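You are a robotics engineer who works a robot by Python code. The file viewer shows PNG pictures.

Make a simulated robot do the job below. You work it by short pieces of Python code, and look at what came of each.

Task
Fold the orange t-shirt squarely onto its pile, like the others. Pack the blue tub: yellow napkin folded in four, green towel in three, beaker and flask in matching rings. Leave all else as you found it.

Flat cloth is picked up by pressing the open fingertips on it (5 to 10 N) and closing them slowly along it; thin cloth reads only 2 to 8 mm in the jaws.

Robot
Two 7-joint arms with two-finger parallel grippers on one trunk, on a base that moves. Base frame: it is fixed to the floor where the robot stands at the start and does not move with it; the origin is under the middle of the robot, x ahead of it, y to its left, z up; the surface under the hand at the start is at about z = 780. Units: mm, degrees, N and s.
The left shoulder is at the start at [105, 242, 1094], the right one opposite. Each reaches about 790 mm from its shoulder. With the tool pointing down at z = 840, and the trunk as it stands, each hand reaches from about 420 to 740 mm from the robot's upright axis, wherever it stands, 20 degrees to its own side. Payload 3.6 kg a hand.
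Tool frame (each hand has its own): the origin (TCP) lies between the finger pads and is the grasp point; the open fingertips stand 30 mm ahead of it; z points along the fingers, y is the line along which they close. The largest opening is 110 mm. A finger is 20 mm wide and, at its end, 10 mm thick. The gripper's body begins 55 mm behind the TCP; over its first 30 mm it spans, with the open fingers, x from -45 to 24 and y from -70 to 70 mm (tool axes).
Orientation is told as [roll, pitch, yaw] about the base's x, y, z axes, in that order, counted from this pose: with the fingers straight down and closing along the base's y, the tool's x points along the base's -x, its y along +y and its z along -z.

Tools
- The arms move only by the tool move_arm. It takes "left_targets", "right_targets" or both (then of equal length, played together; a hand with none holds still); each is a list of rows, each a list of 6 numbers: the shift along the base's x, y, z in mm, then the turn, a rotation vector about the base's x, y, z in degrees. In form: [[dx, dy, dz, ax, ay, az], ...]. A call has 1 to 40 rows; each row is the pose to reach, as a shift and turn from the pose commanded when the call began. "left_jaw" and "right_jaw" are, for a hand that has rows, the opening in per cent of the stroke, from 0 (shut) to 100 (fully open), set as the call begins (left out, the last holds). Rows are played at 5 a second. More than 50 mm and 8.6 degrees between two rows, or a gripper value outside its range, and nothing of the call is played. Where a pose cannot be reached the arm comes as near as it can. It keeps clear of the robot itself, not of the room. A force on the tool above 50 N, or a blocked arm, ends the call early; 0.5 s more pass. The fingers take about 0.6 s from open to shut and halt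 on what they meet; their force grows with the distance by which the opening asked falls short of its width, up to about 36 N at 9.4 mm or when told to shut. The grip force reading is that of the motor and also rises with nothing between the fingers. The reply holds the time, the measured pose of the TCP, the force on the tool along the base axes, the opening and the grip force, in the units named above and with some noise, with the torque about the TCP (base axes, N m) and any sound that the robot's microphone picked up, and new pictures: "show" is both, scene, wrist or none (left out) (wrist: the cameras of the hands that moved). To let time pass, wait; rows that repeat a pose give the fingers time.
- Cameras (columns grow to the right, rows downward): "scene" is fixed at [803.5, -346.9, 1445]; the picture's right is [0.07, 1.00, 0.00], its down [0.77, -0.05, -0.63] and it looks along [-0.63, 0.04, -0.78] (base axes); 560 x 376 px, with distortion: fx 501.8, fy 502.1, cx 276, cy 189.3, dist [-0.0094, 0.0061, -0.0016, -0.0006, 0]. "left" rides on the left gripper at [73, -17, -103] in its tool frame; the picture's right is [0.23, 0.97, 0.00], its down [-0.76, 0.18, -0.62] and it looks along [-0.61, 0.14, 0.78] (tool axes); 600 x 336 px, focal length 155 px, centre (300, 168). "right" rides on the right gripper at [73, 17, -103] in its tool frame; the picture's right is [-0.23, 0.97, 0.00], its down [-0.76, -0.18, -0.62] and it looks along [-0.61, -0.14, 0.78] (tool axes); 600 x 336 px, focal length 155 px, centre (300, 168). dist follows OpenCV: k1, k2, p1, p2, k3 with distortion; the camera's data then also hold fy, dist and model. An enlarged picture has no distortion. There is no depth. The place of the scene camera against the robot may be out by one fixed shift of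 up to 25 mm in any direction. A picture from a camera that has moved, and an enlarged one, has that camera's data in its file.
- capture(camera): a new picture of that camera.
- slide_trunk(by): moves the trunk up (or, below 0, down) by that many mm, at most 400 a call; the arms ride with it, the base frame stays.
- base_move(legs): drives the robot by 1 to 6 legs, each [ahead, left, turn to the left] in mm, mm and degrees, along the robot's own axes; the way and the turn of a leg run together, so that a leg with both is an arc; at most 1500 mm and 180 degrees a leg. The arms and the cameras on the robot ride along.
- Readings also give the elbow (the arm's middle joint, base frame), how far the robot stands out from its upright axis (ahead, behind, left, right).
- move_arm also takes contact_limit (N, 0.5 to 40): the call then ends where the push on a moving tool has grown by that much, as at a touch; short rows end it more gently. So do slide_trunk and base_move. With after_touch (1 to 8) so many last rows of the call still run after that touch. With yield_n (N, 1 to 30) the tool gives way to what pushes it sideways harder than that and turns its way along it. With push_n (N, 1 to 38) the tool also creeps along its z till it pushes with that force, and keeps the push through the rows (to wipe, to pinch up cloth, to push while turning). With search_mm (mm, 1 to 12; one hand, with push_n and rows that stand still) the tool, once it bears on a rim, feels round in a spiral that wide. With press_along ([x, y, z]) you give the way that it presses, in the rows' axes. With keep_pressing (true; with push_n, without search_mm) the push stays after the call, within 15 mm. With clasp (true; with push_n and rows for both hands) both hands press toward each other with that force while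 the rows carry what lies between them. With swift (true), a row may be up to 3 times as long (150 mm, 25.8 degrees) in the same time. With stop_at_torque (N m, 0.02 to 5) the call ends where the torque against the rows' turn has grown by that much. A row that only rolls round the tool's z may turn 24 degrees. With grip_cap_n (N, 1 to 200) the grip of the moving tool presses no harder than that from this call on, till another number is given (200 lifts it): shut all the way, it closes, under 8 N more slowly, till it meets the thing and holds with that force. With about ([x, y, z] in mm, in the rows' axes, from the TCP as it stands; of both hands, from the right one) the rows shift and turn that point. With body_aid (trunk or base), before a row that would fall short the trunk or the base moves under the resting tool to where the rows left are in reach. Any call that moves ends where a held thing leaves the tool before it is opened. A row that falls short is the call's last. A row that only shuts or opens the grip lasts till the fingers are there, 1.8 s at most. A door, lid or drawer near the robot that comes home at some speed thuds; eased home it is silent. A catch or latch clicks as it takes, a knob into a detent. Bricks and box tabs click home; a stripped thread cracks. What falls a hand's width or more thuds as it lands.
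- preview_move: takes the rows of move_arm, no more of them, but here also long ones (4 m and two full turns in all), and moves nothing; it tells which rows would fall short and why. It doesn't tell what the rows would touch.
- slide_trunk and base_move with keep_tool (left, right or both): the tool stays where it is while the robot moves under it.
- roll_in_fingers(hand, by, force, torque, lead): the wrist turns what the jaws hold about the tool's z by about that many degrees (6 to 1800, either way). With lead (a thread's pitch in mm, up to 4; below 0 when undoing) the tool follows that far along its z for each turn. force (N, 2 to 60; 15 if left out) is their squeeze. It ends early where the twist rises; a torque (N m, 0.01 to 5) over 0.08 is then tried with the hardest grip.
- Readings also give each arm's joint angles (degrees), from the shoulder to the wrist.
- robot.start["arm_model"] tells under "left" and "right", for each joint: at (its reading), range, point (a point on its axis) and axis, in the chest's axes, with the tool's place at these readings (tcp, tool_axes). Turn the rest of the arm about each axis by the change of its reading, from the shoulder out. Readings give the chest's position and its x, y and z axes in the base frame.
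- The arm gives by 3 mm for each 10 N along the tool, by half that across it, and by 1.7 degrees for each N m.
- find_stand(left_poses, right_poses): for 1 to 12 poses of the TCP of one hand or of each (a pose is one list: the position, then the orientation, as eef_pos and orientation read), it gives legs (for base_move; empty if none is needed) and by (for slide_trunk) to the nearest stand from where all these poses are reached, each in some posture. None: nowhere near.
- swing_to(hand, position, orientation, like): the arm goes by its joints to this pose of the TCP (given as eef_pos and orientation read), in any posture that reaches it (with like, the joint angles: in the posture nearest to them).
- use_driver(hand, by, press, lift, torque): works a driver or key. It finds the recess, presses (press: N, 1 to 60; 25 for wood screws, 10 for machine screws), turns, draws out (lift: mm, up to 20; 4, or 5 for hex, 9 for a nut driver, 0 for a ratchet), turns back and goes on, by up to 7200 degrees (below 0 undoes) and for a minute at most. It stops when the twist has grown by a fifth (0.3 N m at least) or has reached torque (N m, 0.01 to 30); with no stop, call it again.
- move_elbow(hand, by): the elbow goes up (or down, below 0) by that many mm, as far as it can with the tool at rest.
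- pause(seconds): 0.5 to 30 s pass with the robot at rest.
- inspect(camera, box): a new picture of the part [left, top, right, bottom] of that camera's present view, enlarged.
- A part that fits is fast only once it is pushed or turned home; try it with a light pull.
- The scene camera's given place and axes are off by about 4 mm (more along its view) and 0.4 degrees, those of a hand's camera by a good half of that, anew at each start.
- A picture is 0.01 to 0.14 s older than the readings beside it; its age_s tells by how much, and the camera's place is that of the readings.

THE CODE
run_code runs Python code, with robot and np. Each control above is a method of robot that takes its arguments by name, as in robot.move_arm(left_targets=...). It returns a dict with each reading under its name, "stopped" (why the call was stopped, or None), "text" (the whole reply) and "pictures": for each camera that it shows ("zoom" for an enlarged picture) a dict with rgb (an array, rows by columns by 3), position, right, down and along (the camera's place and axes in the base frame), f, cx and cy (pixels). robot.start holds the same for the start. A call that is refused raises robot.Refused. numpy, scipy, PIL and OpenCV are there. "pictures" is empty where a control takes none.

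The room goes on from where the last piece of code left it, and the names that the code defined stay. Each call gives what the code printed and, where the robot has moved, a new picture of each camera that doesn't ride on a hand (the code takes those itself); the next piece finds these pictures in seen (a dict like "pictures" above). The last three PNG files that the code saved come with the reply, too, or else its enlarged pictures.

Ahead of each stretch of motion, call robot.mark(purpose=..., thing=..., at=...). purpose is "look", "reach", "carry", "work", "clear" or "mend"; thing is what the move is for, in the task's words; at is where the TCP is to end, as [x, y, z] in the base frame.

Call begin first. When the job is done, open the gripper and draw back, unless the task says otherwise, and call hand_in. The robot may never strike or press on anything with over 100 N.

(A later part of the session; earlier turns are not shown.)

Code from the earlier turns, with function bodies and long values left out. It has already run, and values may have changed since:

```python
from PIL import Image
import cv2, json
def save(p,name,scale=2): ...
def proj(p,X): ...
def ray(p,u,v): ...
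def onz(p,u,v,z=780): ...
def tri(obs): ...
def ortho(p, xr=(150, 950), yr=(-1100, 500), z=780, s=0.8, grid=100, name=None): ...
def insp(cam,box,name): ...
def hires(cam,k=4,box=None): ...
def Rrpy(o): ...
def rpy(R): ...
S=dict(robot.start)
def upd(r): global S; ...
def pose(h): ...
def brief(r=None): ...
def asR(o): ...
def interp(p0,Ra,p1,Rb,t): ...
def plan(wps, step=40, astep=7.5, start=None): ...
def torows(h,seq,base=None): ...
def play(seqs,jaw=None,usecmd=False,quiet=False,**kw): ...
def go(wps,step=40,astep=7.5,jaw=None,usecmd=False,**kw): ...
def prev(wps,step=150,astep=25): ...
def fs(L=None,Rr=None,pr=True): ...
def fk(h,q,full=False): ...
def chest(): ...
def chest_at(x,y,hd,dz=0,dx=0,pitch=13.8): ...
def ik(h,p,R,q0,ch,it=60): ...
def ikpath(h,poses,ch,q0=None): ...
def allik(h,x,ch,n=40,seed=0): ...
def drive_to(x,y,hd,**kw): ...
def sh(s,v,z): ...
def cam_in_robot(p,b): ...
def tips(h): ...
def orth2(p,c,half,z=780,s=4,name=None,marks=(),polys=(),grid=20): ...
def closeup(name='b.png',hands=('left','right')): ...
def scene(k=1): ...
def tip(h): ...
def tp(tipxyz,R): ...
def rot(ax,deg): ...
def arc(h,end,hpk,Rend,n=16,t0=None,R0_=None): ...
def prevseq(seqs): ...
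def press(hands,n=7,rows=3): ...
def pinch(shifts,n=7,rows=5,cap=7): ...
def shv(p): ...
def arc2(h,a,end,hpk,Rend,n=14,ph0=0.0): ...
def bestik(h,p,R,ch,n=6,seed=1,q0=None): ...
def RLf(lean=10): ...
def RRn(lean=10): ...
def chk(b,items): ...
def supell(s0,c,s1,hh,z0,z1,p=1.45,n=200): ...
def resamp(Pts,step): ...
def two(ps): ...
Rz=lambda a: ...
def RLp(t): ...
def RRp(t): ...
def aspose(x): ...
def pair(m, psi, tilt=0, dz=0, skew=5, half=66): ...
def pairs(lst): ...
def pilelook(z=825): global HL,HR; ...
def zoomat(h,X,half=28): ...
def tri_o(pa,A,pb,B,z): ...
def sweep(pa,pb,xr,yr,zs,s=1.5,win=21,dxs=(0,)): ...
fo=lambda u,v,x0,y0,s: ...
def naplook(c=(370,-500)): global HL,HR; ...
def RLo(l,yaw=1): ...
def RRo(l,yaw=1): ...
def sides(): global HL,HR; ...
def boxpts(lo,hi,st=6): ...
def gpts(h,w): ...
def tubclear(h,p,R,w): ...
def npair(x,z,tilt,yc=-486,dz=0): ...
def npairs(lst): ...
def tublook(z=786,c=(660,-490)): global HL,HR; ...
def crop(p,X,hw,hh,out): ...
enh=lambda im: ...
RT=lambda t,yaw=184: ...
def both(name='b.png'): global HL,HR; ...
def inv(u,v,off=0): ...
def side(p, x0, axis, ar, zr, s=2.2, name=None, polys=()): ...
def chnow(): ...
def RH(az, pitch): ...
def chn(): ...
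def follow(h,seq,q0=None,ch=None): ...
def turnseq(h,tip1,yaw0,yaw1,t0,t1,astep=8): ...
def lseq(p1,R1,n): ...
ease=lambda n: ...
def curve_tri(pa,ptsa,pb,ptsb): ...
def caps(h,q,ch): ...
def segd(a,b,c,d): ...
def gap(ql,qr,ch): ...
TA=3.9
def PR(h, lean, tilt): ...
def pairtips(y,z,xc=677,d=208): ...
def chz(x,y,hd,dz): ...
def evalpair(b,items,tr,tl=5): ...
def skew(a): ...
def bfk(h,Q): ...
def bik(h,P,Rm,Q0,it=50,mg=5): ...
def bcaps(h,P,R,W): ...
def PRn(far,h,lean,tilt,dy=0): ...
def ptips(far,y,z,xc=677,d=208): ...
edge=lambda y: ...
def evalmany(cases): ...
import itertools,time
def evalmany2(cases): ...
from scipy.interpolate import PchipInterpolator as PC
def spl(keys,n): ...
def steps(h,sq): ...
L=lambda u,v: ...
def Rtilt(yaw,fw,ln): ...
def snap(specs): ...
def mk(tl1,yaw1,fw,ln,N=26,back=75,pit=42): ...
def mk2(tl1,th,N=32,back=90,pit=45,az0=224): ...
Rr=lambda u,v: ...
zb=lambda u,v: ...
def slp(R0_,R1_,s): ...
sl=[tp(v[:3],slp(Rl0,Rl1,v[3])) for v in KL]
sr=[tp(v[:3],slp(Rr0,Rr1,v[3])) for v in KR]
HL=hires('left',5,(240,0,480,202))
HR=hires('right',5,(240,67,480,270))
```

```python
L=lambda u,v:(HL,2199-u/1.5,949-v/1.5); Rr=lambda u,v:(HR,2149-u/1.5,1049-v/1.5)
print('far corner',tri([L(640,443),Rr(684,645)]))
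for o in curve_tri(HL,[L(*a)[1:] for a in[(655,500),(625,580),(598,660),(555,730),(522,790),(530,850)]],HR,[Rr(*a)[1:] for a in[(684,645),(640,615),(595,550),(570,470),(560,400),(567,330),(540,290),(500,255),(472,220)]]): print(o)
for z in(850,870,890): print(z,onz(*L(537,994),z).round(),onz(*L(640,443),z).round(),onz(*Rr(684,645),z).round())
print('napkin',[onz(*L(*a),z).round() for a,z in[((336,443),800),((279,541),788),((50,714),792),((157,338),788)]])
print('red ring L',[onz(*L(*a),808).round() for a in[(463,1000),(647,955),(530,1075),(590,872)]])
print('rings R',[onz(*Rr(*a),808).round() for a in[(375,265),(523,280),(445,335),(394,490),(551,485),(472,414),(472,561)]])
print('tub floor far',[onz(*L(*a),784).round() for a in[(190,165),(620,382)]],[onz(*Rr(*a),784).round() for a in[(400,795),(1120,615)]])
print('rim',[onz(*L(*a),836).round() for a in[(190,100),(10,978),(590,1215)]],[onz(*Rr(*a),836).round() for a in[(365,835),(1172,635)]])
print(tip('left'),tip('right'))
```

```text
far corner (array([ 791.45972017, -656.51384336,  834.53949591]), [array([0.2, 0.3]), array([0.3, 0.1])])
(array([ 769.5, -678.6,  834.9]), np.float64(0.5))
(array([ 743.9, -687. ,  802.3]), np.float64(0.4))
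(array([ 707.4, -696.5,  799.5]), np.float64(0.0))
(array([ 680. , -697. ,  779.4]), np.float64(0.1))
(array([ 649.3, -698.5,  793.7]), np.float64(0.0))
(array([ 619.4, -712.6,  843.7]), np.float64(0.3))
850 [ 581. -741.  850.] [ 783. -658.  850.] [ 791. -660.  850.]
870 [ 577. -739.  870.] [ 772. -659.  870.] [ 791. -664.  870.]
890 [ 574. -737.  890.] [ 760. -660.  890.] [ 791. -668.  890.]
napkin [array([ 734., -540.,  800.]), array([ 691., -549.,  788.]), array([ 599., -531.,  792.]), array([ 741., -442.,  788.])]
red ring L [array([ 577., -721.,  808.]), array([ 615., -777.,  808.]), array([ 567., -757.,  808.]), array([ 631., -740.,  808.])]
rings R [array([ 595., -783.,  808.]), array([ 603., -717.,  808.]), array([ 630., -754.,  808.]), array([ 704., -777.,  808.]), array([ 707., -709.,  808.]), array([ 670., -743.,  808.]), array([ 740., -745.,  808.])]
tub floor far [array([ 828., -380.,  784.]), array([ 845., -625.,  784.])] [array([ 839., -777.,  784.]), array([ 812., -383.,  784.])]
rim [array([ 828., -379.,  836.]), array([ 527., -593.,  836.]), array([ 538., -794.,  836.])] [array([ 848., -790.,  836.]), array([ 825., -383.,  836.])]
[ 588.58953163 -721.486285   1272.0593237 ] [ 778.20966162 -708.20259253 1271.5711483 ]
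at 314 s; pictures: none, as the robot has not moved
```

```python
class Strip:
    def __init__(s,y,z,Lg=22,L=437,n=58,mu=0.5,lean=0):
        s.l=L/n; s.n=n+2; s.g=9810.; s.Lg=Lg; s.mu=mu; s.th=4.
        s.X=np.c_[np.full(s.n,float(y)),z+s.l-s.l*np.arange(s.n)]; s.V=np.zeros_like(s.X); s.cur=np.array([y,z,lean],float)
        I=np.arange(s.n); s.far=np.abs(I[:,None]-I[None,:-1]-0.5)>2.6
    def to(s,y,z,lean=0,speed=120,hold=0.0):
        tgt=np.array([y,z,lean],float); T=max(np.linalg.norm((tgt-s.cur)[:2])/speed,0.05); dt=3e-4; K=int((T+hold)/dt); c0=s.cur.copy()
        l=s.l; k=80*437*s.g/l**2; kb=s.Lg**3*s.g/l**4; X,V=s.X,s.V; kc=1.5e6
        for it in range(K):
            c=c0+(tgt-c0)*min(1,(it+1)*dt/T); a=np.radians(c[2])
            X[1]=c[:2]; X[0]=c[:2]+l*np.array([np.sin(a),np.cos(a)])
            D=np.diff(X,axis=0); ln=np.sqrt((D*D).sum(1)); f=(k*(ln-l)/ln)[:,None]*D
            F=np.zeros_like(X); F[:-1]+=f; F[1:]-=f; C=kb*(X[2:]-2*X[1:-1]+X[:-2]); F[2:]-=C; F[1:-1]+=2*C; F[:-2]-=C; F[:,1]-=s.g
            if it%25==0:
                M=(X[1:]+X[:-1])/2; ii,jj=np.nonzero((((X[:,None]-M[None])**2).sum(2)<110)&s.far)
            if len(ii):
                Tn=D[jj]/ln[jj,None]; r=X[ii]-X[jj]; t=np.clip((r*Tn).sum(1)/ln[jj],0,1); d=r-t[:,None]*D[jj]; dn=np.sqrt((d*d).sum(1))+1e-9; N_=kc*0.2*np.maximum(s.th-dn,0)
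                vr=((V[ii]-V[jj]*(1-t)[:,None]-V[jj+1]*t[:,None])*Tn).sum(1)
                ff=N_[:,None]*d/dn[:,None]-np.clip(vr*0.15/dt,-s.mu*N_,s.mu*N_)[:,None]*Tn
                np.add.at(F,ii,ff); np.add.at(F,jj,-ff*(1-t)[:,None]); np.add.at(F,jj+1,-ff*t[:,None])
            V+=dt*F; V*=1-8*dt; V[1:-1]+=0.02*(V[2:]+V[:-2]-2*V[1:-1])
            fl=786+np.clip((-710-X[:,0])*2,0,24)*getattr(s,'ring',0)
            pen=np.maximum(fl-(X[:,1]+dt*V[:,1]),0)/dt; V[:,1]+=pen; V[:,0]-=np.clip(V[:,0],-s.mu*pen,s.mu*pen)
            X[2:]+=dt*V[2:]; V[:2]=0
        s.cur=tgt; return s
    def rep(s):
        y=s.X[::-1,0]; from scipy.signal import find_peaks
        a=find_peaks(y,prominence=15)[0]; b=find_peaks(-y,prominence=15)[0]
        return 'end %.0f'%y[0],'f1',[(round(y[i]),round(i*s.l)) for i in a],'f2',[(round(y[i]),round(i*s.l)) for i in b]
def draw(Xs,name):
    im=np.full((1000,700*len(Xs)//1,3),255,np.uint8)
    for k,seq in enumerate(Xs):
        f=lambda X:np.c_[(X[:,0]+800)*2+700*k,(1270-X[:,1])*2].round().astype(np.int32)
        for v in(-710,-550): cv2.polylines(im,[f(np.array([[v,780],[v,1270.]]))],False,(200,200,200),1)
        for j,X in enumerate(seq): cv2.polylines(im,[f(X)],False,[(255,0,0),(0,150,0),(0,0,255),(0,0,0)][j%4],1,cv2.LINE_AA)
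    Image.fromarray(im).save(name)
path=[(-700,1226,0),(-650,1205,0),(-590,1150,0),(-560,1105,0),(-590,1070,0),(-650,1025,0),(-700,965,0),(-690,935,0),(-640,900,0),(-595,850,15),(-575,815,20)]
t0=time.time(); Xs=[]
for Lg in(15,25):
    s=Strip(-700,1230,Lg); seq=[]
    for w in path: s.to(*w,hold=0.15); seq.append(s.X.copy()); print(Lg,w,*s.rep())
    Xs.append(seq)
draw(Xs,'a.png'); print(time.time()-t0)
```

```text
15 (-700, 1226, 0) end -700 f1 [] f2 []
15 (-650, 1205, 0) end -700 f1 [] f2 [(-716, 23)]
15 (-590, 1150, 0) end -697 f1 [] f2 []
15 (-560, 1105, 0) end -697 f1 [] f2 []
15 (-590, 1070, 0) end -697 f1 [(-567, 173)] f2 []
15 (-650, 1025, 0) end -697 f1 [(-563, 166)] f2 []
15 (-700, 965, 0) end -697 f1 [(-562, 166)] f2 []
15 (-690, 935, 0) end -697 f1 [(-562, 166)] f2 []
15 (-640, 900, 0) end -697 f1 [(-561, 166)] f2 [(-697, 309)]
15 (-595, 850, 15) end -697 f1 [(-561, 166)] f2 [(-695, 301)]
15 (-575, 815, 20) end -697 f1 [(-562, 166)] f2 [(-696, 301)]
25 (-700, 1226, 0) end -700 f1 [] f2 []
25 (-650, 1205, 0) end -700 f1 [] f2 []
25 (-590, 1150, 0) end -699 f1 [] f2 []
25 (-560, 1105, 0) end -700 f1 [] f2 []
25 (-590, 1070, 0) end -700 f1 [(-542, 173)] f2 []
25 (-650, 1025, 0) end -700 f1 [(-540, 166)] f2 []
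25 (-700, 965, 0) end -700 f1 [(-558, 151)] f2 []
25 (-690, 935, 0) end -700 f1 [(-557, 151)] f2 []
25 (-640, 900, 0) end -700 f1 [(-556, 151)] f2 [(-706, 316)]
25 (-595, 850, 15) end -700 f1 [(-555, 151)] f2 [(-692, 301)]
25 (-575, 815, 20) end -700 f1 [(-555, 151)] f2 [(-694, 301)]
4.221325159072876
at 314 s; pictures: a.png
```

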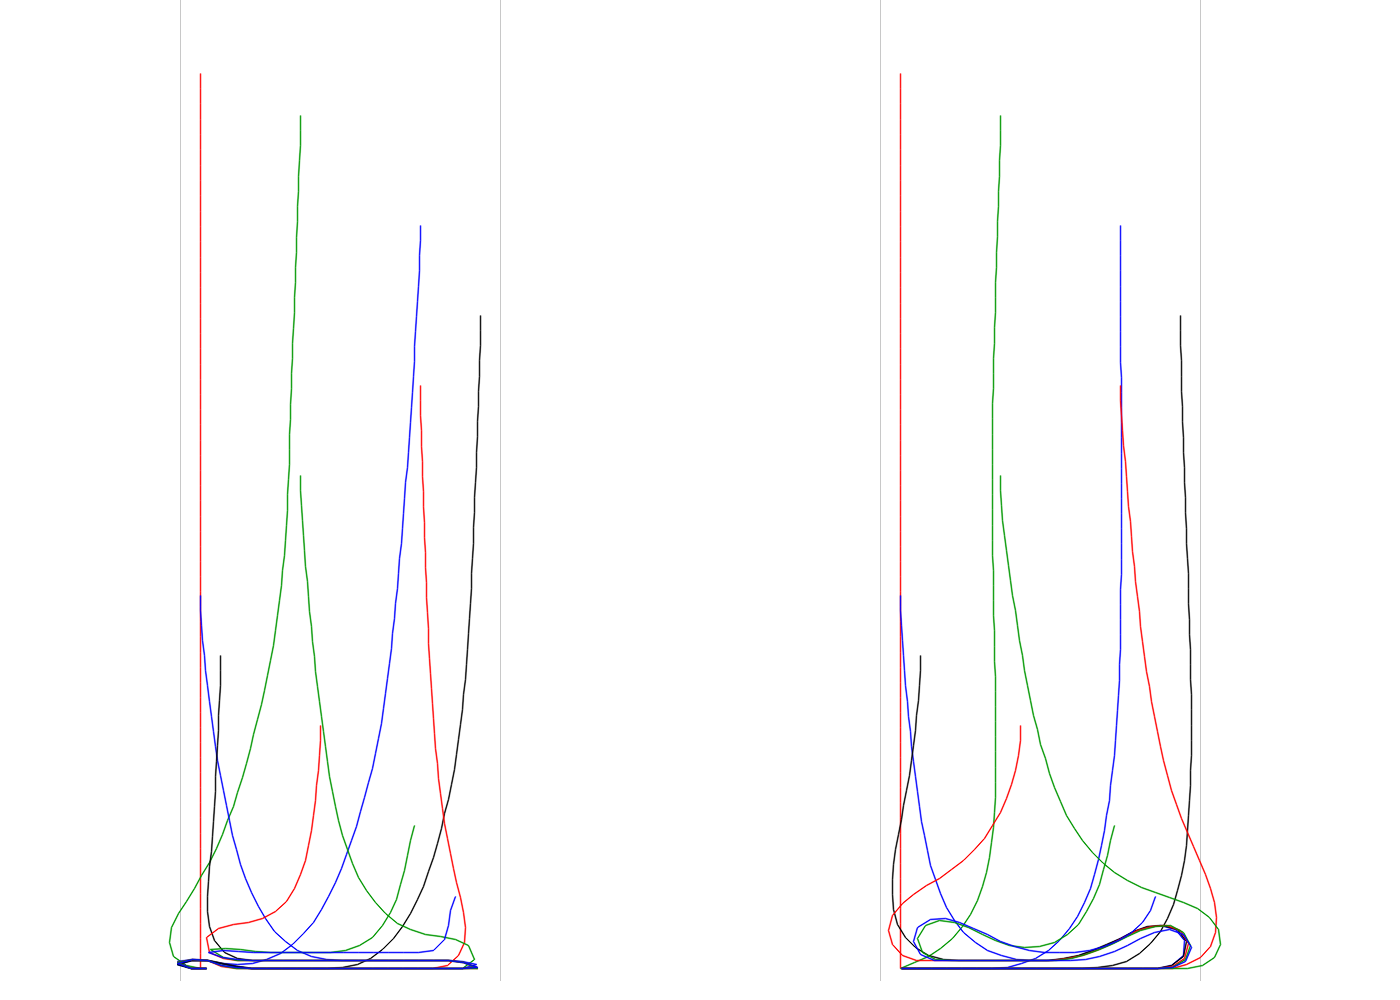

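```python
def pairpose(v,z,k,lL,lR,tL,tR,d=202,xc=677):
    al=np.degrees(np.arcsin(2*k/d)); c=np.array([xc-(v+630)*np.tan(np.radians(TA)),v,z]); e=Rz(TA-al)@[1,0,0]
    return {'left':tp(c-e*d/2,Rz(-al)@PRn('right','left',lL,tL)),'right':tp(c+e*d/2,Rz(-al)@PRn('right','right',lR,tR))}
WP=[(-750,1256,22,26,-20,12,25),(-735,1234,22,26,-20,12,25),(-695,1222,20,26,-20,12,25),(-650,1205,14,25,-19,12,25),(-590,1150,9,24,-18,12,25),(-560,1105,8,22,-18,12,25),
    (-590,1070,8,22,-18,12,25),(-650,1025,8,22,-18,12,25),(-700,965,8,22,-18,12,25),(-690,935,7,22,-15,12,25),(-640,900,6,26,-8,12,26),(-595,850,3,30,2,12,28),(-575,815,0,33,12,12,28)]
for b in[(43,-639,10.1),(58,-645,15)]:
  for dz in(180,90,0):
    ch=chz(*b,dz); ql=np.array(S['left_joint angles']); qr=np.array(S['right_joint angles']); row=[]
    for w in WP:
        P=pairpose(*w); ql,e1,a1,_=ik('left',*P['left'],ql,ch,60); qr,e2,a2,_=ik('right',*P['right'],qr,ch,60)
        row.append('%d/%d g%d e%d'%(e1+3*a1,e2+3*a2,gap(ql,qr,ch),qr[3]))
    print(b,dz,row)
P=pairpose(*WP[-1]); print([tubclear(h,*P[h],4) for h in P],[tubclear(h,*P[h],30) for h in P])
```

```text
(43, -639, 10.1) 180 ['0/0 g57 e45', '0/0 g61 e48', '0/0 g65 e47', '0/0 g60 e41', '0/0 g59 e32', '0/0 g57 e21', '0/0 g60 e34', '0/0 g60 e44', '0/0 g58 e43', '0/0 g55 e35', '0/13 g47 e4', '0/232 g-60 e4', '0/224 g-1 e56']
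(43, -639, 10.1) 90 ['0/0 g51 e40', '0/0 g58 e46', '0/0 g62 e46', '0/0 g58 e43', '0/0 g59 e41', '0/0 g60 e41', '0/0 g63 e51', '0/0 g61 e61', '0/0 g59 e64', '0/0 g56 e61', '0/0 g53 e52', '0/0 g40 e26', '0/62 g12 e4']
(43, -639, 10.1) 0 ['23/2 g39 e11', '4/8 g28 e4', '0/10 g33 e4', '0/7 g32 e4', '0/13 g36 e4', '0/20 g39 e4', '0/41 g37 e4', '0/67 g32 e4', '0/86 g35 e4', '0/85 g37 e4', '0/71 g42 e4', '0/45 g34 e4', '0/20 g27 e4']
(58, -645, 15) 180 ['0/0 g66 e62', '0/0 g70 e65', '0/0 g72 e64', '0/0 g69 e60', '0/0 g68 e54', '0/0 g67 e50', '0/0 g67 e55', '0/0 g66 e62', '0/0 g65 e61', '0/0 g61 e56', '0/0 g57 e41', '0/186 g-4 e4', '0/127 g-27 e42']
(58, -645, 15) 90 ['7/0 g68 e58', '0/0 g67 e62', '0/0 g71 e62', '0/0 g68 e60', '0/0 g68 e59', '0/0 g67 e59', '0/0 g68 e66', '0/0 g67 e74', '0/0 g65 e77', '0/0 g61 e75', '0/0 g57 e67', '0/0 g44 e51', '0/0 g34 e19']
(58, -645, 15) 0 ['31/0 g73 e44', '12/0 g69 e51', '0/0 g66 e53', '0/0 g63 e52', '0/0 g66 e56', '0/0 g67 e59', '0/0 g68 e69', '0/0 g67 e79', '0/0 g65 e86', '0/0 g61 e85', '0/0 g57 e80', '0/0 g43 e70', '0/0 g31 e57']
[(np.float64(5.5), np.float64(806.7)), (np.float64(44.6), np.float64(807.9))] [(np.float64(5.5), np.float64(799.6)), (np.float64(44.6), np.float64(805.2))]
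at 314 s; pictures: none, as the robot has not moved
```

```python
robot.mark(purpose='carry',thing='green towel',at=pose('right')[0].round().tolist())
drive_to(57,-645,15.5,keep_tool='both')
def pairseq(wps,cur,step=14,dense=None):
    W=np.array([cur]+list(wps),float); t=np.r_[0,np.cumsum(np.maximum(np.linalg.norm(np.diff(W[:,:2],axis=0),axis=1),1.5*np.abs(np.diff(W[:,3:5],axis=0)).max(1)))]
    n=int(np.ceil(t[-1]/step)); V=PC(t,W)(t[-1]*np.array(ease(n)))
    Ps=[pairpose(*v) for v in V]
    return {h:[P[h] for P in Ps] for h in('left','right')},V
W0=(-715,1272,0,26,-20,12,26,190)
w1=[w+(202,) for w in WP[:4]]
sq,V=pairseq(w1,W0,step=11); print(len(V),steps('left',sq['left']),steps('right',sq['right'])); prevseq(sq)
```

```text
t 315.8 stopped: None base [57.0, -642.0, 15.4] trunk [-393.0, 370.0]
  left [581.9, -709.8, 1298.4] [-26.5, -10.9, 9.0] F [-0.3, -0.2, -0.6] w 3.0 gf 21.7 elb [329.0, -442.9, 1389.0] q [116, -17, -85, 43, 139, -90, 81]
  right [765.8, -720.3, 1296.8] [-22.0, 24.3, 174.8] F [0.1, -0.6, -0.3] w 3.0 gf 21.6 elb [477.0, -905.9, 1298.9] q [94, 27, -45, 57, 102, -115, -104]
15 (np.float64(14.7), np.float64(3.5)) (np.float64(15.3), np.float64(3.4))
every row is in reach
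at 316 s; pictures: scene
```

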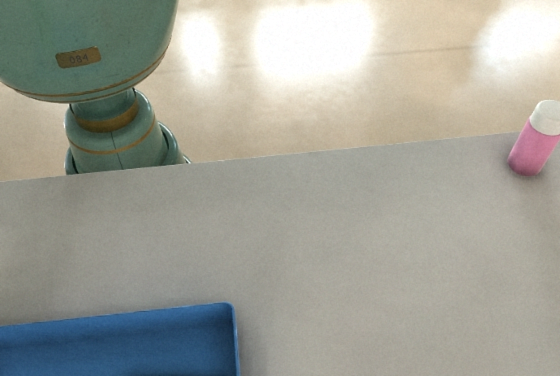

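```python
WA=(-745,1250,22,26,-20,12,25,202)
sq,V=pairseq([WA],W0,step=5.5); print(len(V))
robot.mark(purpose='work',thing='green towel (fold in three)',at=sq['right'][-1][0].round().tolist())
if prevseq(sq): play(sq)
def tw():
    global HL,HR
    HL=hires('left',5,(240,0,480,202)); HR=hires('right',5,(240,67,480,270))
    Image.fromarray(enh(HL['rgb'][100:950,1300:2200][::-1,::-1])).resize((1350,1275),Image.LANCZOS).save('a.png')
    Image.fromarray(enh(HR['rgb'][400:1050,1350:2150][::-1,::-1])).resize((1200,975),Image.LANCZOS).save('b.png')
```

```text
7
every row is in reach
t 318.0 stopped: None base [57.0, -642.0, 15.4] trunk [-393.0, 370.0]
  left [579.8, -715.6, 1275.9] [-26.7, -11.0, -3.4] F [-0.6, 0.0, -0.3] w 3.0 gf 21.3 elb [335.0, -451.9, 1368.0] q [112, -19, -82, 39, 140, -94, 68]
  right [770.4, -766.5, 1276.0] [-21.9, 23.4, 162.2] F [0.3, -0.3, -0.4] w 3.0 gf 22.0 elb [472.0, -938.8, 1282.9] q [91, 33, -47, 64, 99, -115, -93]
  > left joints allow a turn about the tool's z of: [240.0, -110.0]
  > right joints allow a turn about the tool's z of: [270.0, -80.0]
at 318 s; pictures: scene
```

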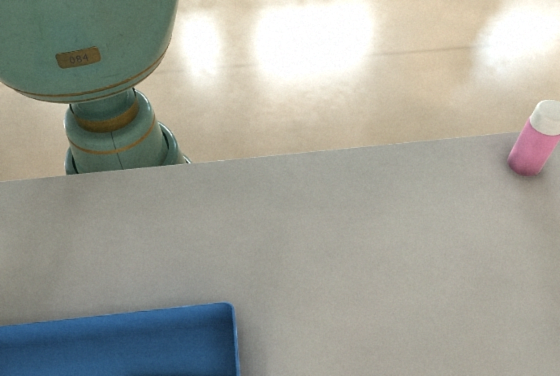

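```python
tw()
```

```text
at 319 s; pictures: a.png, b.png
```

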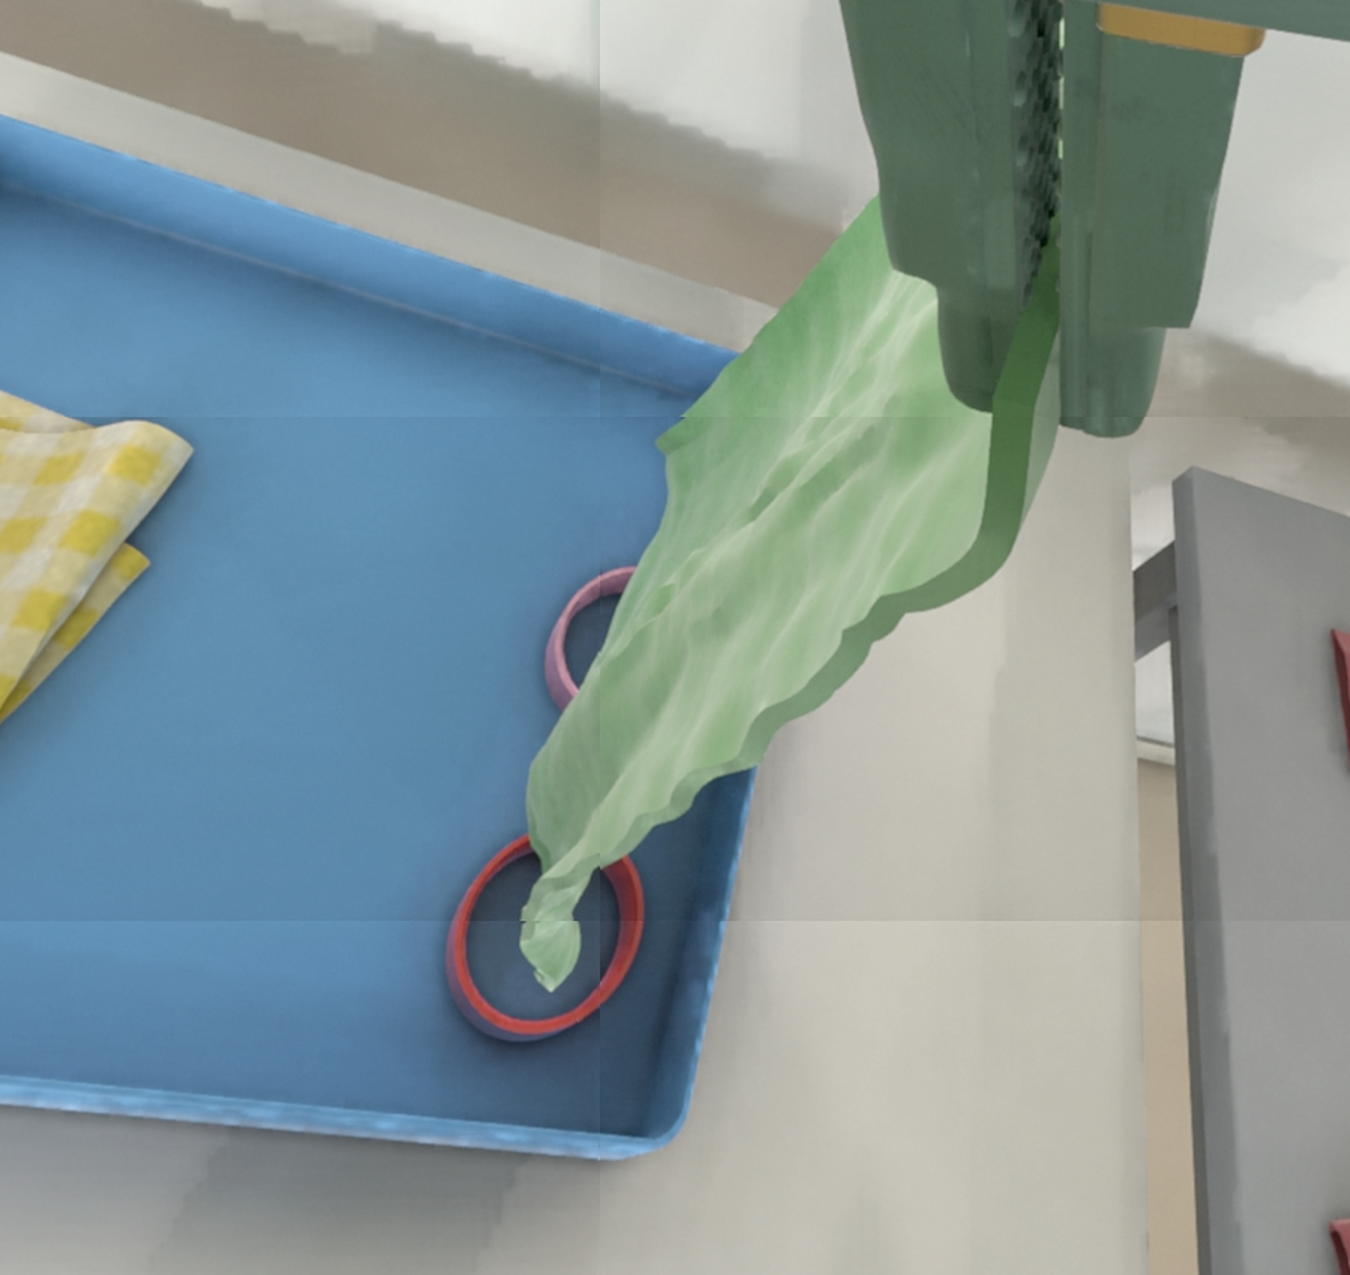

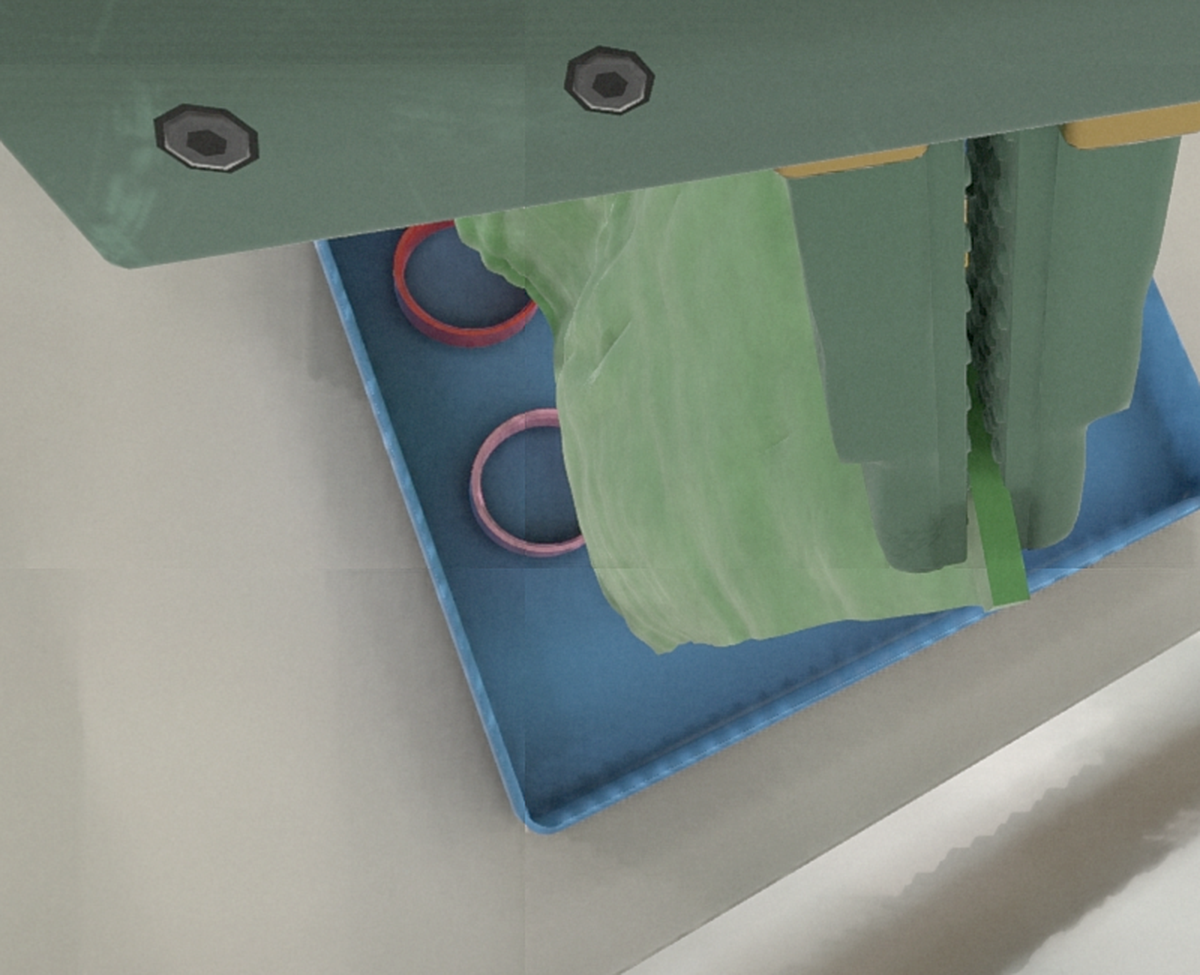

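```python
print('far corner',tri([L(657,441),Rr(660,653)]))
V_=lambda X:round(X[1]-(X[0]-677)*np.tan(np.radians(TA)))
for z in(812,830):
    print(z,[(round(X[0]),V_(X)) for X in [onz(*L(*a),z) for a in[(657,441),(668,500),(635,570),(598,660),(560,720),(528,780),(535,850),(550,990)]]])
    print(z,[(round(X[0]),V_(X)) for X in [onz(*Rr(*a),z) for a in[(660,653),(615,610),(585,540),(562,450),(555,340),(530,292),(490,262),(456,222)]]])
```

```text
far corner (array([ 801.34086577, -718.94207962,  810.29141588]), [array([-1. , -1.2]), array([-1.9, -0.1])])
812 [(801, -726), (773, -739), (736, -734), (693, -729), (666, -721), (642, -716), (619, -727), (577, -747)]
812 [(801, -729), (775, -741), (740, -742), (696, -737), (643, -722), (616, -725), (597, -737), (574, -745)]
830 [(791, -724), (764, -737), (728, -731), (687, -727), (661, -720), (637, -715), (615, -725), (575, -744)]
830 [(800, -732), (775, -744), (741, -745), (698, -740), (647, -726), (622, -728), (603, -740), (581, -748)]
at 319 s; pictures: none, as the robot has not moved
```

```python
w1=[(-739,1238,22,26,-20,12,25,202),(-710,1226,21,26,-20,12,25,202),(-666,1207,17,25,-19,12,25,202),(-622,1172,12,24,-18,12,25,202)]
sq,V=pairseq(w1,WA,step=9); print(len(V)); WC=w1[-1]
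robot.mark(purpose='work',thing='green towel (fold in three)',at=sq['right'][-1][0].round().tolist())
if prevseq(sq): play(sq)
```

```text
17
every row is in reach
t 323.3 stopped: None base [57.0, -642.0, 15.4] trunk [-393.0, 370.0]
  left [570.5, -605.2, 1198.9] [-24.3, -10.4, 1.8] F [-0.4, -0.3, -0.8] w 3.0 gf 21.7 elb [337.1, -319.9, 1336.1] q [104, 5, -88, 72, 129, -84, 75]
  right [764.2, -635.3, 1197.5] [-19.6, 23.7, 168.7] F [0.2, -0.6, -0.2] w 3.0 gf 22.2 elb [478.9, -861.0, 1252.9] q [86, 19, -52, 59, 87, -103, -95]
  > left joints allow a turn about the tool's z of: [260.0, -120.0]
  > right joints allow a turn about the tool's z of: [270.0, -70.0]
at 323 s; pictures: scene
```

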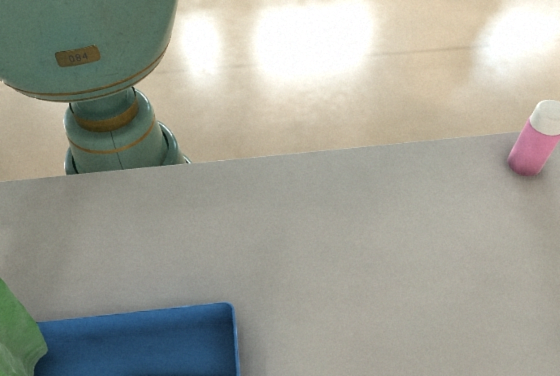

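```python
tw()
```

```text
at 325 s; pictures: a.png, b.png
```

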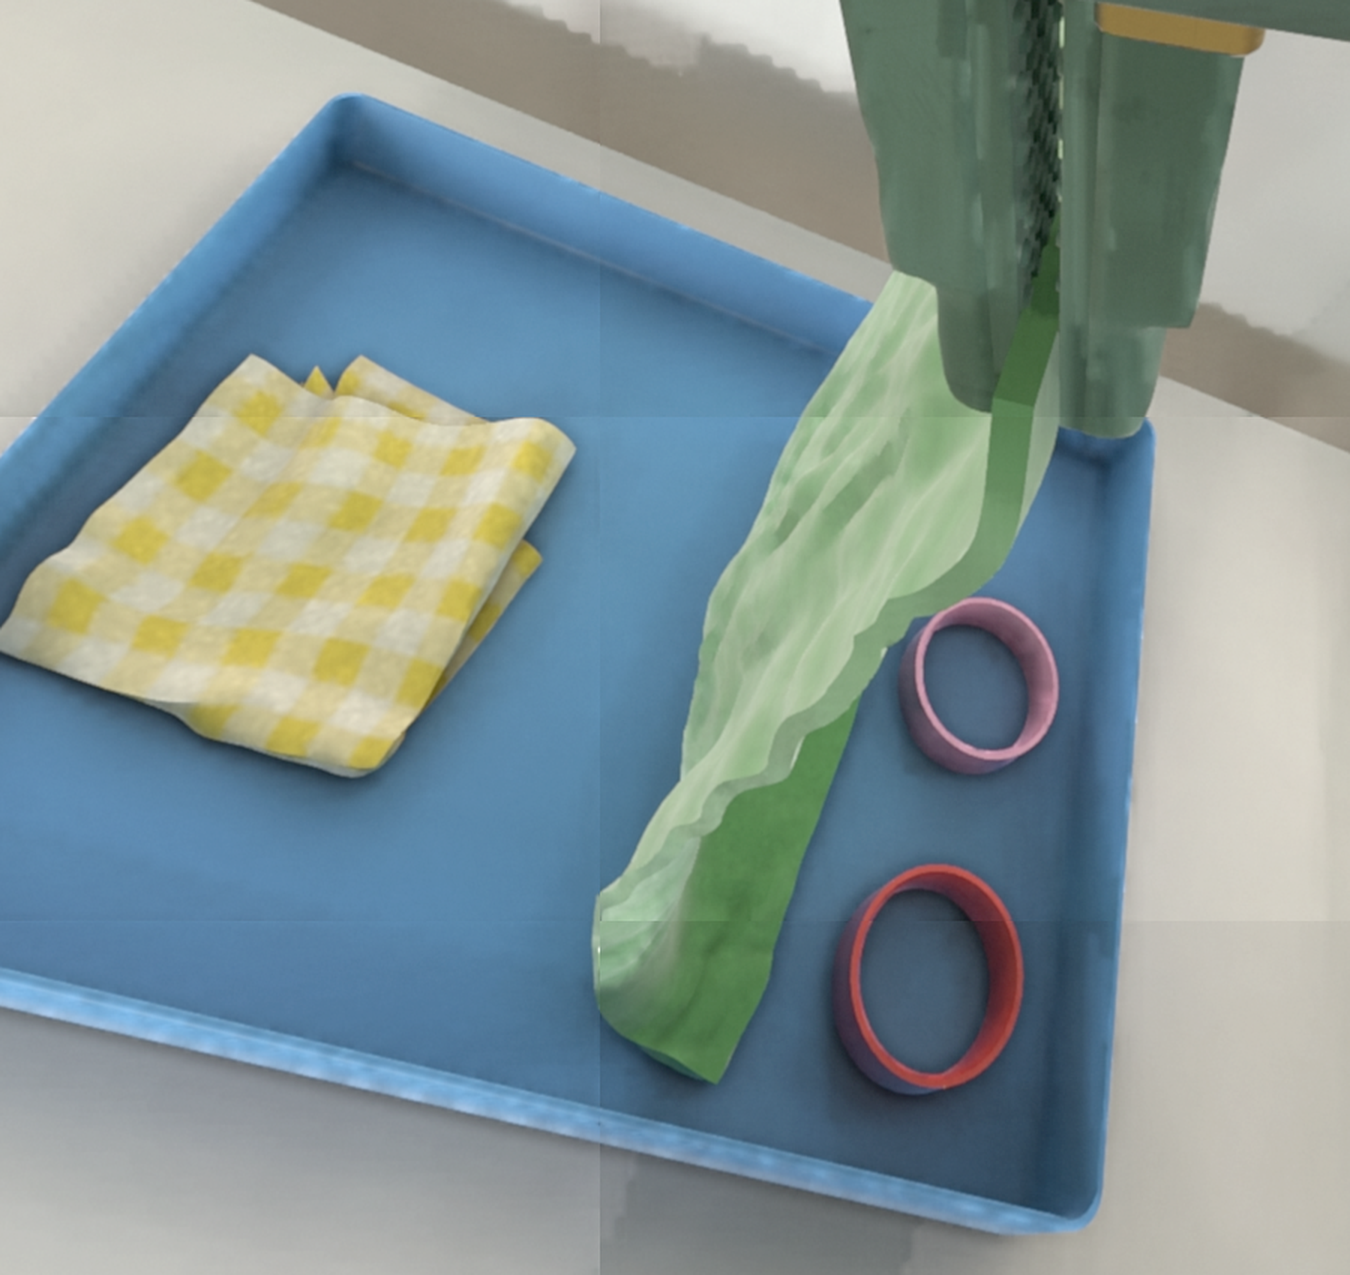

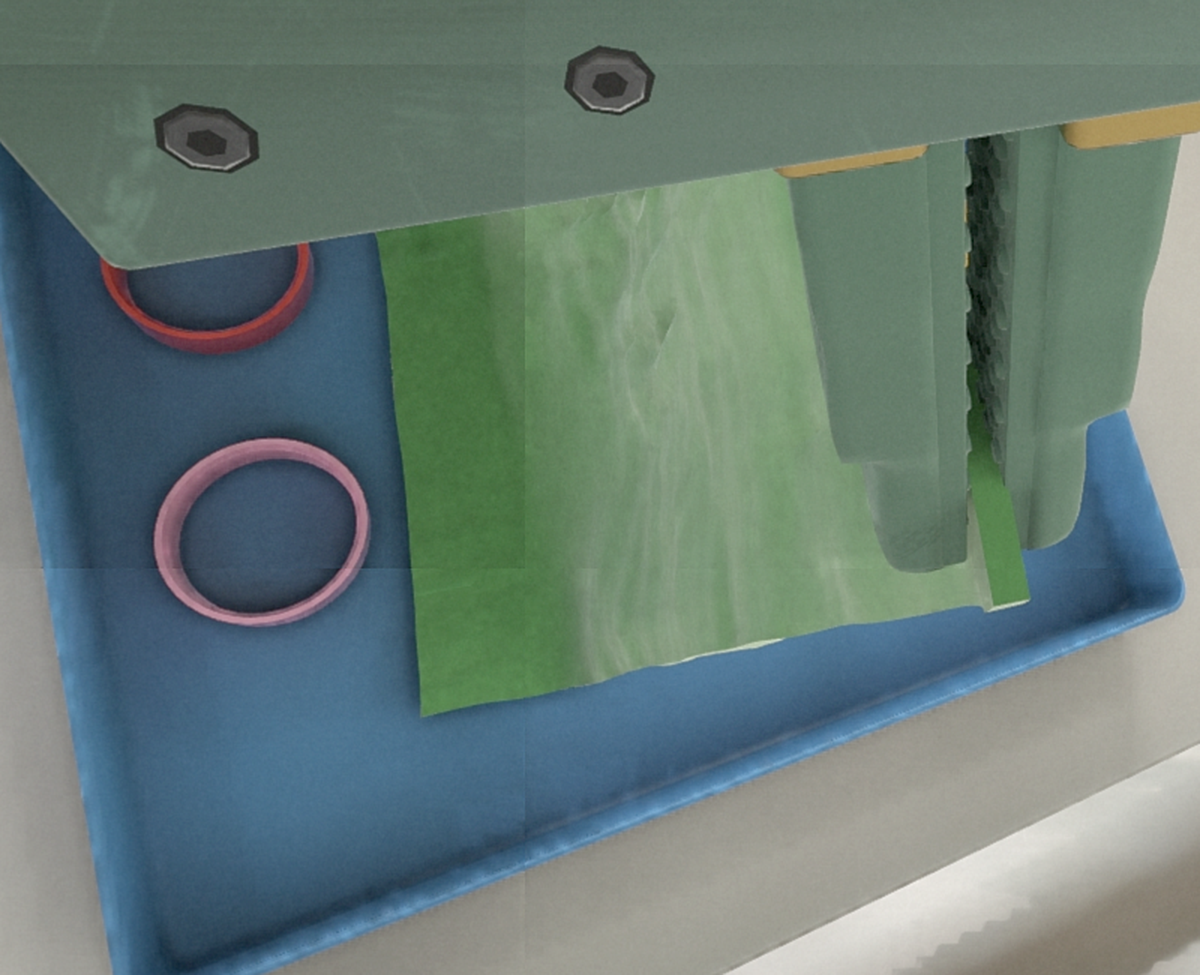

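```python
print('L',[(round(X[0]),V_(X)) for X in [onz(*L(*a),788) for a in[(718,1083),(770,970),(810,830),(855,705)]]])
print('R',[(round(X[0]),V_(X)) for X in [onz(*Rr(*a),788) for a in[(421,716),(410,540),(392,370),(377,235),(500,700),(580,685)]]])
print('ringsR',[(round(X[0]),V_(X)) for X in [onz(*Rr(*a),808) for a in[(368,520),(155,540),(308,255)]]])
print('napkin',[(round(X[0]),V_(X)) for X in [onz(*L(*a),z) for a,z in[((575,445),800),((541,560),788),((365,772),790)]]])
def onx(p,u,v,x):
    d=ray(p,u,v); return p['position']+d*(x-p['position'][0])/d[0]
PS=scene(6); Image.fromarray(enh(PS['rgb'][1400:2256,0:900])).save('c.png')
for x in(550,558): print(x,[(V_(X),round(X[2])) for X in [onx(*L(*a),x) for a in[(718,1083),(650,1050),(608,1015),(595,950),(603,893),(660,855),(735,790),(790,735)]]])
```

```text
L [(549, -676), (584, -684), (630, -686), (680, -692)]
R [(787, -712), (719, -701), (648, -693), (589, -686), (789, -683), (792, -653)]
ringsR [(711, -713), (703, -780), (601, -712)]
napkin [(733, -543), (688, -550), (598, -527)]
550 [(-678, 781), (-649, 800), (-628, 832), (-609, 908), (-601, 963), (-605, 1006), (-607, 1058), (-607, 1090)]
558 [(-690, 725), (-658, 745), (-635, 781), (-614, 865), (-604, 927), (-609, 974), (-611, 1032), (-612, 1068)]
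at 325 s; pictures: c.png
```

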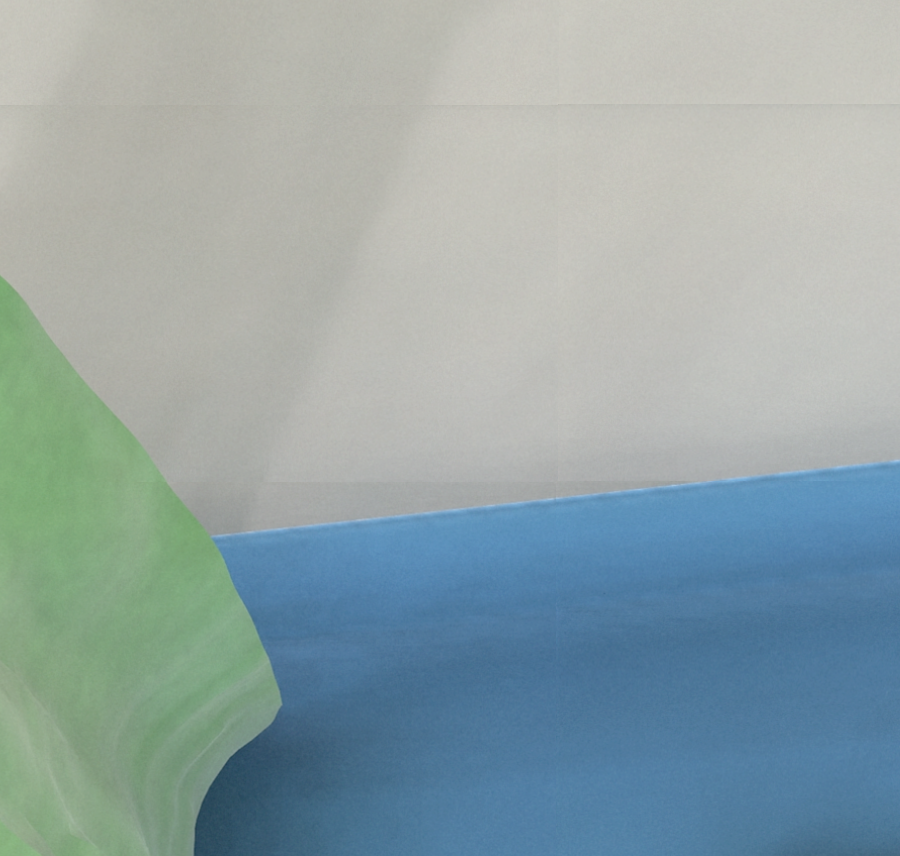

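```python
def pairpose(v,z,k,lL,lR,tL,tR,d=200,xc=None):
    if xc is None: xc=671+0.07*(v+694)
    al=np.degrees(np.arcsin(2*k/d)); c=np.array([xc,v,z]); e=Rz(TA-al)@[1,0,0]; ay=min(al,9)
    return {'left':tp(c-e*d/2,Rz(-ay)@PRn('right','left',lL,tL)),'right':tp(c+e*d/2,Rz(-ay)@PRn('right','right',lR,tR))}
s=Strip(-694,1232,24,L=440)
path=[(-694,1226,0),(-655,1215,0),(-622,1172,0),(-588,1145,0),(-560,1107,0),(-584,1072,0),(-645,1028,0),(-694,968,0),(-686,938,0),(-636,903,0),(-590,853,15),(-570,818,20)]
seq=[]
for w in path: s.to(*w,hold=0.15,speed=70); seq.append(s.X.copy()); print(w,*s.rep())
w2=[(-588,1145,13,23,-18,12,25,201),(-560,1107,15,22,-18,12,25,200),(-584,1072,17,22,-18,12,25,200),(-645,1028,18,22,-18,12,25,200),(-680,987,18,22,-17,12,25,200)]
sq,V=pairseq(w2,WC,step=11); print(len(V),steps('left',sq['left']),steps('right',sq['right'])); WD=w2[-1]
robot.mark(purpose='work',thing='green towel (fold in three)',at=sq['right'][-1][0].round().tolist())
if prevseq(sq): play(sq)
```

```text
(-694, 1226, 0) end -694 f1 [] f2 []
(-655, 1215, 0) end -694 f1 [] f2 []
(-622, 1172, 0) end -695 f1 [] f2 []
(-588, 1145, 0) end -695 f1 [] f2 []
(-560, 1107, 0) end -695 f1 [] f2 []
(-584, 1072, 0) end -695 f1 [(-536, 174)] f2 []
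(-645, 1028, 0) end -695 f1 [(-536, 167)] f2 []
(-694, 968, 0) end -695 f1 [(-554, 144)] f2 []
(-686, 938, 0) end -695 f1 [(-554, 144)] f2 [(-702, 326)]
(-636, 903, 0) end -695 f1 [(-553, 152)] f2 [(-703, 319)]
(-590, 853, 15) end -695 f1 [(-551, 152)] f2 [(-686, 296)]
(-570, 818, 20) end -695 f1 [(-552, 152)] f2 [(-691, 303)]
24 (np.float64(15.5), np.float64(0.6)) (np.float64(16.3), np.float64(0.4))
every row is in reach
t 329.9 stopped: None base [57.0, -642.0, 15.4] trunk [-393.0, 370.0]
  left [567.1, -656.3, 1015.0] [-22.6, -11.4, -0.3] F [-0.6, -0.2, -0.1] w 3.0 gf 21.6 elb [347.1, -365.1, 1230.9] q [86, -4, -96, 66, 108, -67, 70]
  right [758.0, -698.6, 1013.1] [-18.7, 23.9, 167.4] F [0.5, -0.2, 0.2] w 3.0 gf 22.3 elb [448.8, -924.1, 1154.0] q [65, 29, -54, 68, 73, -82, -103]
  > left joints allow a turn about the tool's z of: [240.0, -130.0]
  > right joints allow a turn about the tool's z of: [330.0, -70.0]
at 330 s; pictures: scene
```

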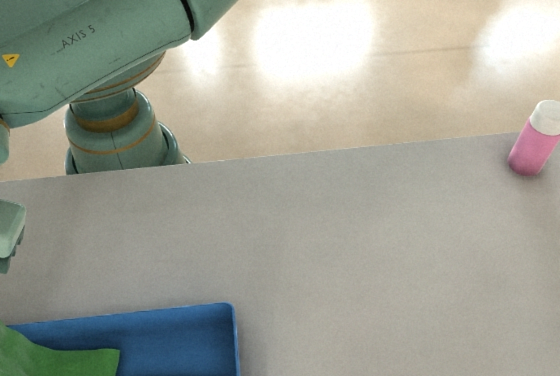

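```python
both('a.png'); PS=scene(6); Image.fromarray(enh(PS['rgb'][1400:2256,0:1300])).save('c.png')
Image.fromarray(np.hstack([orth2(HL,(680,-600),(180,200),795,2),orth2(HR,(680,-600),(180,200),795,2)])).save('b.png')
```

```text
at 330 s; pictures: a.png, c.png, b.png
```

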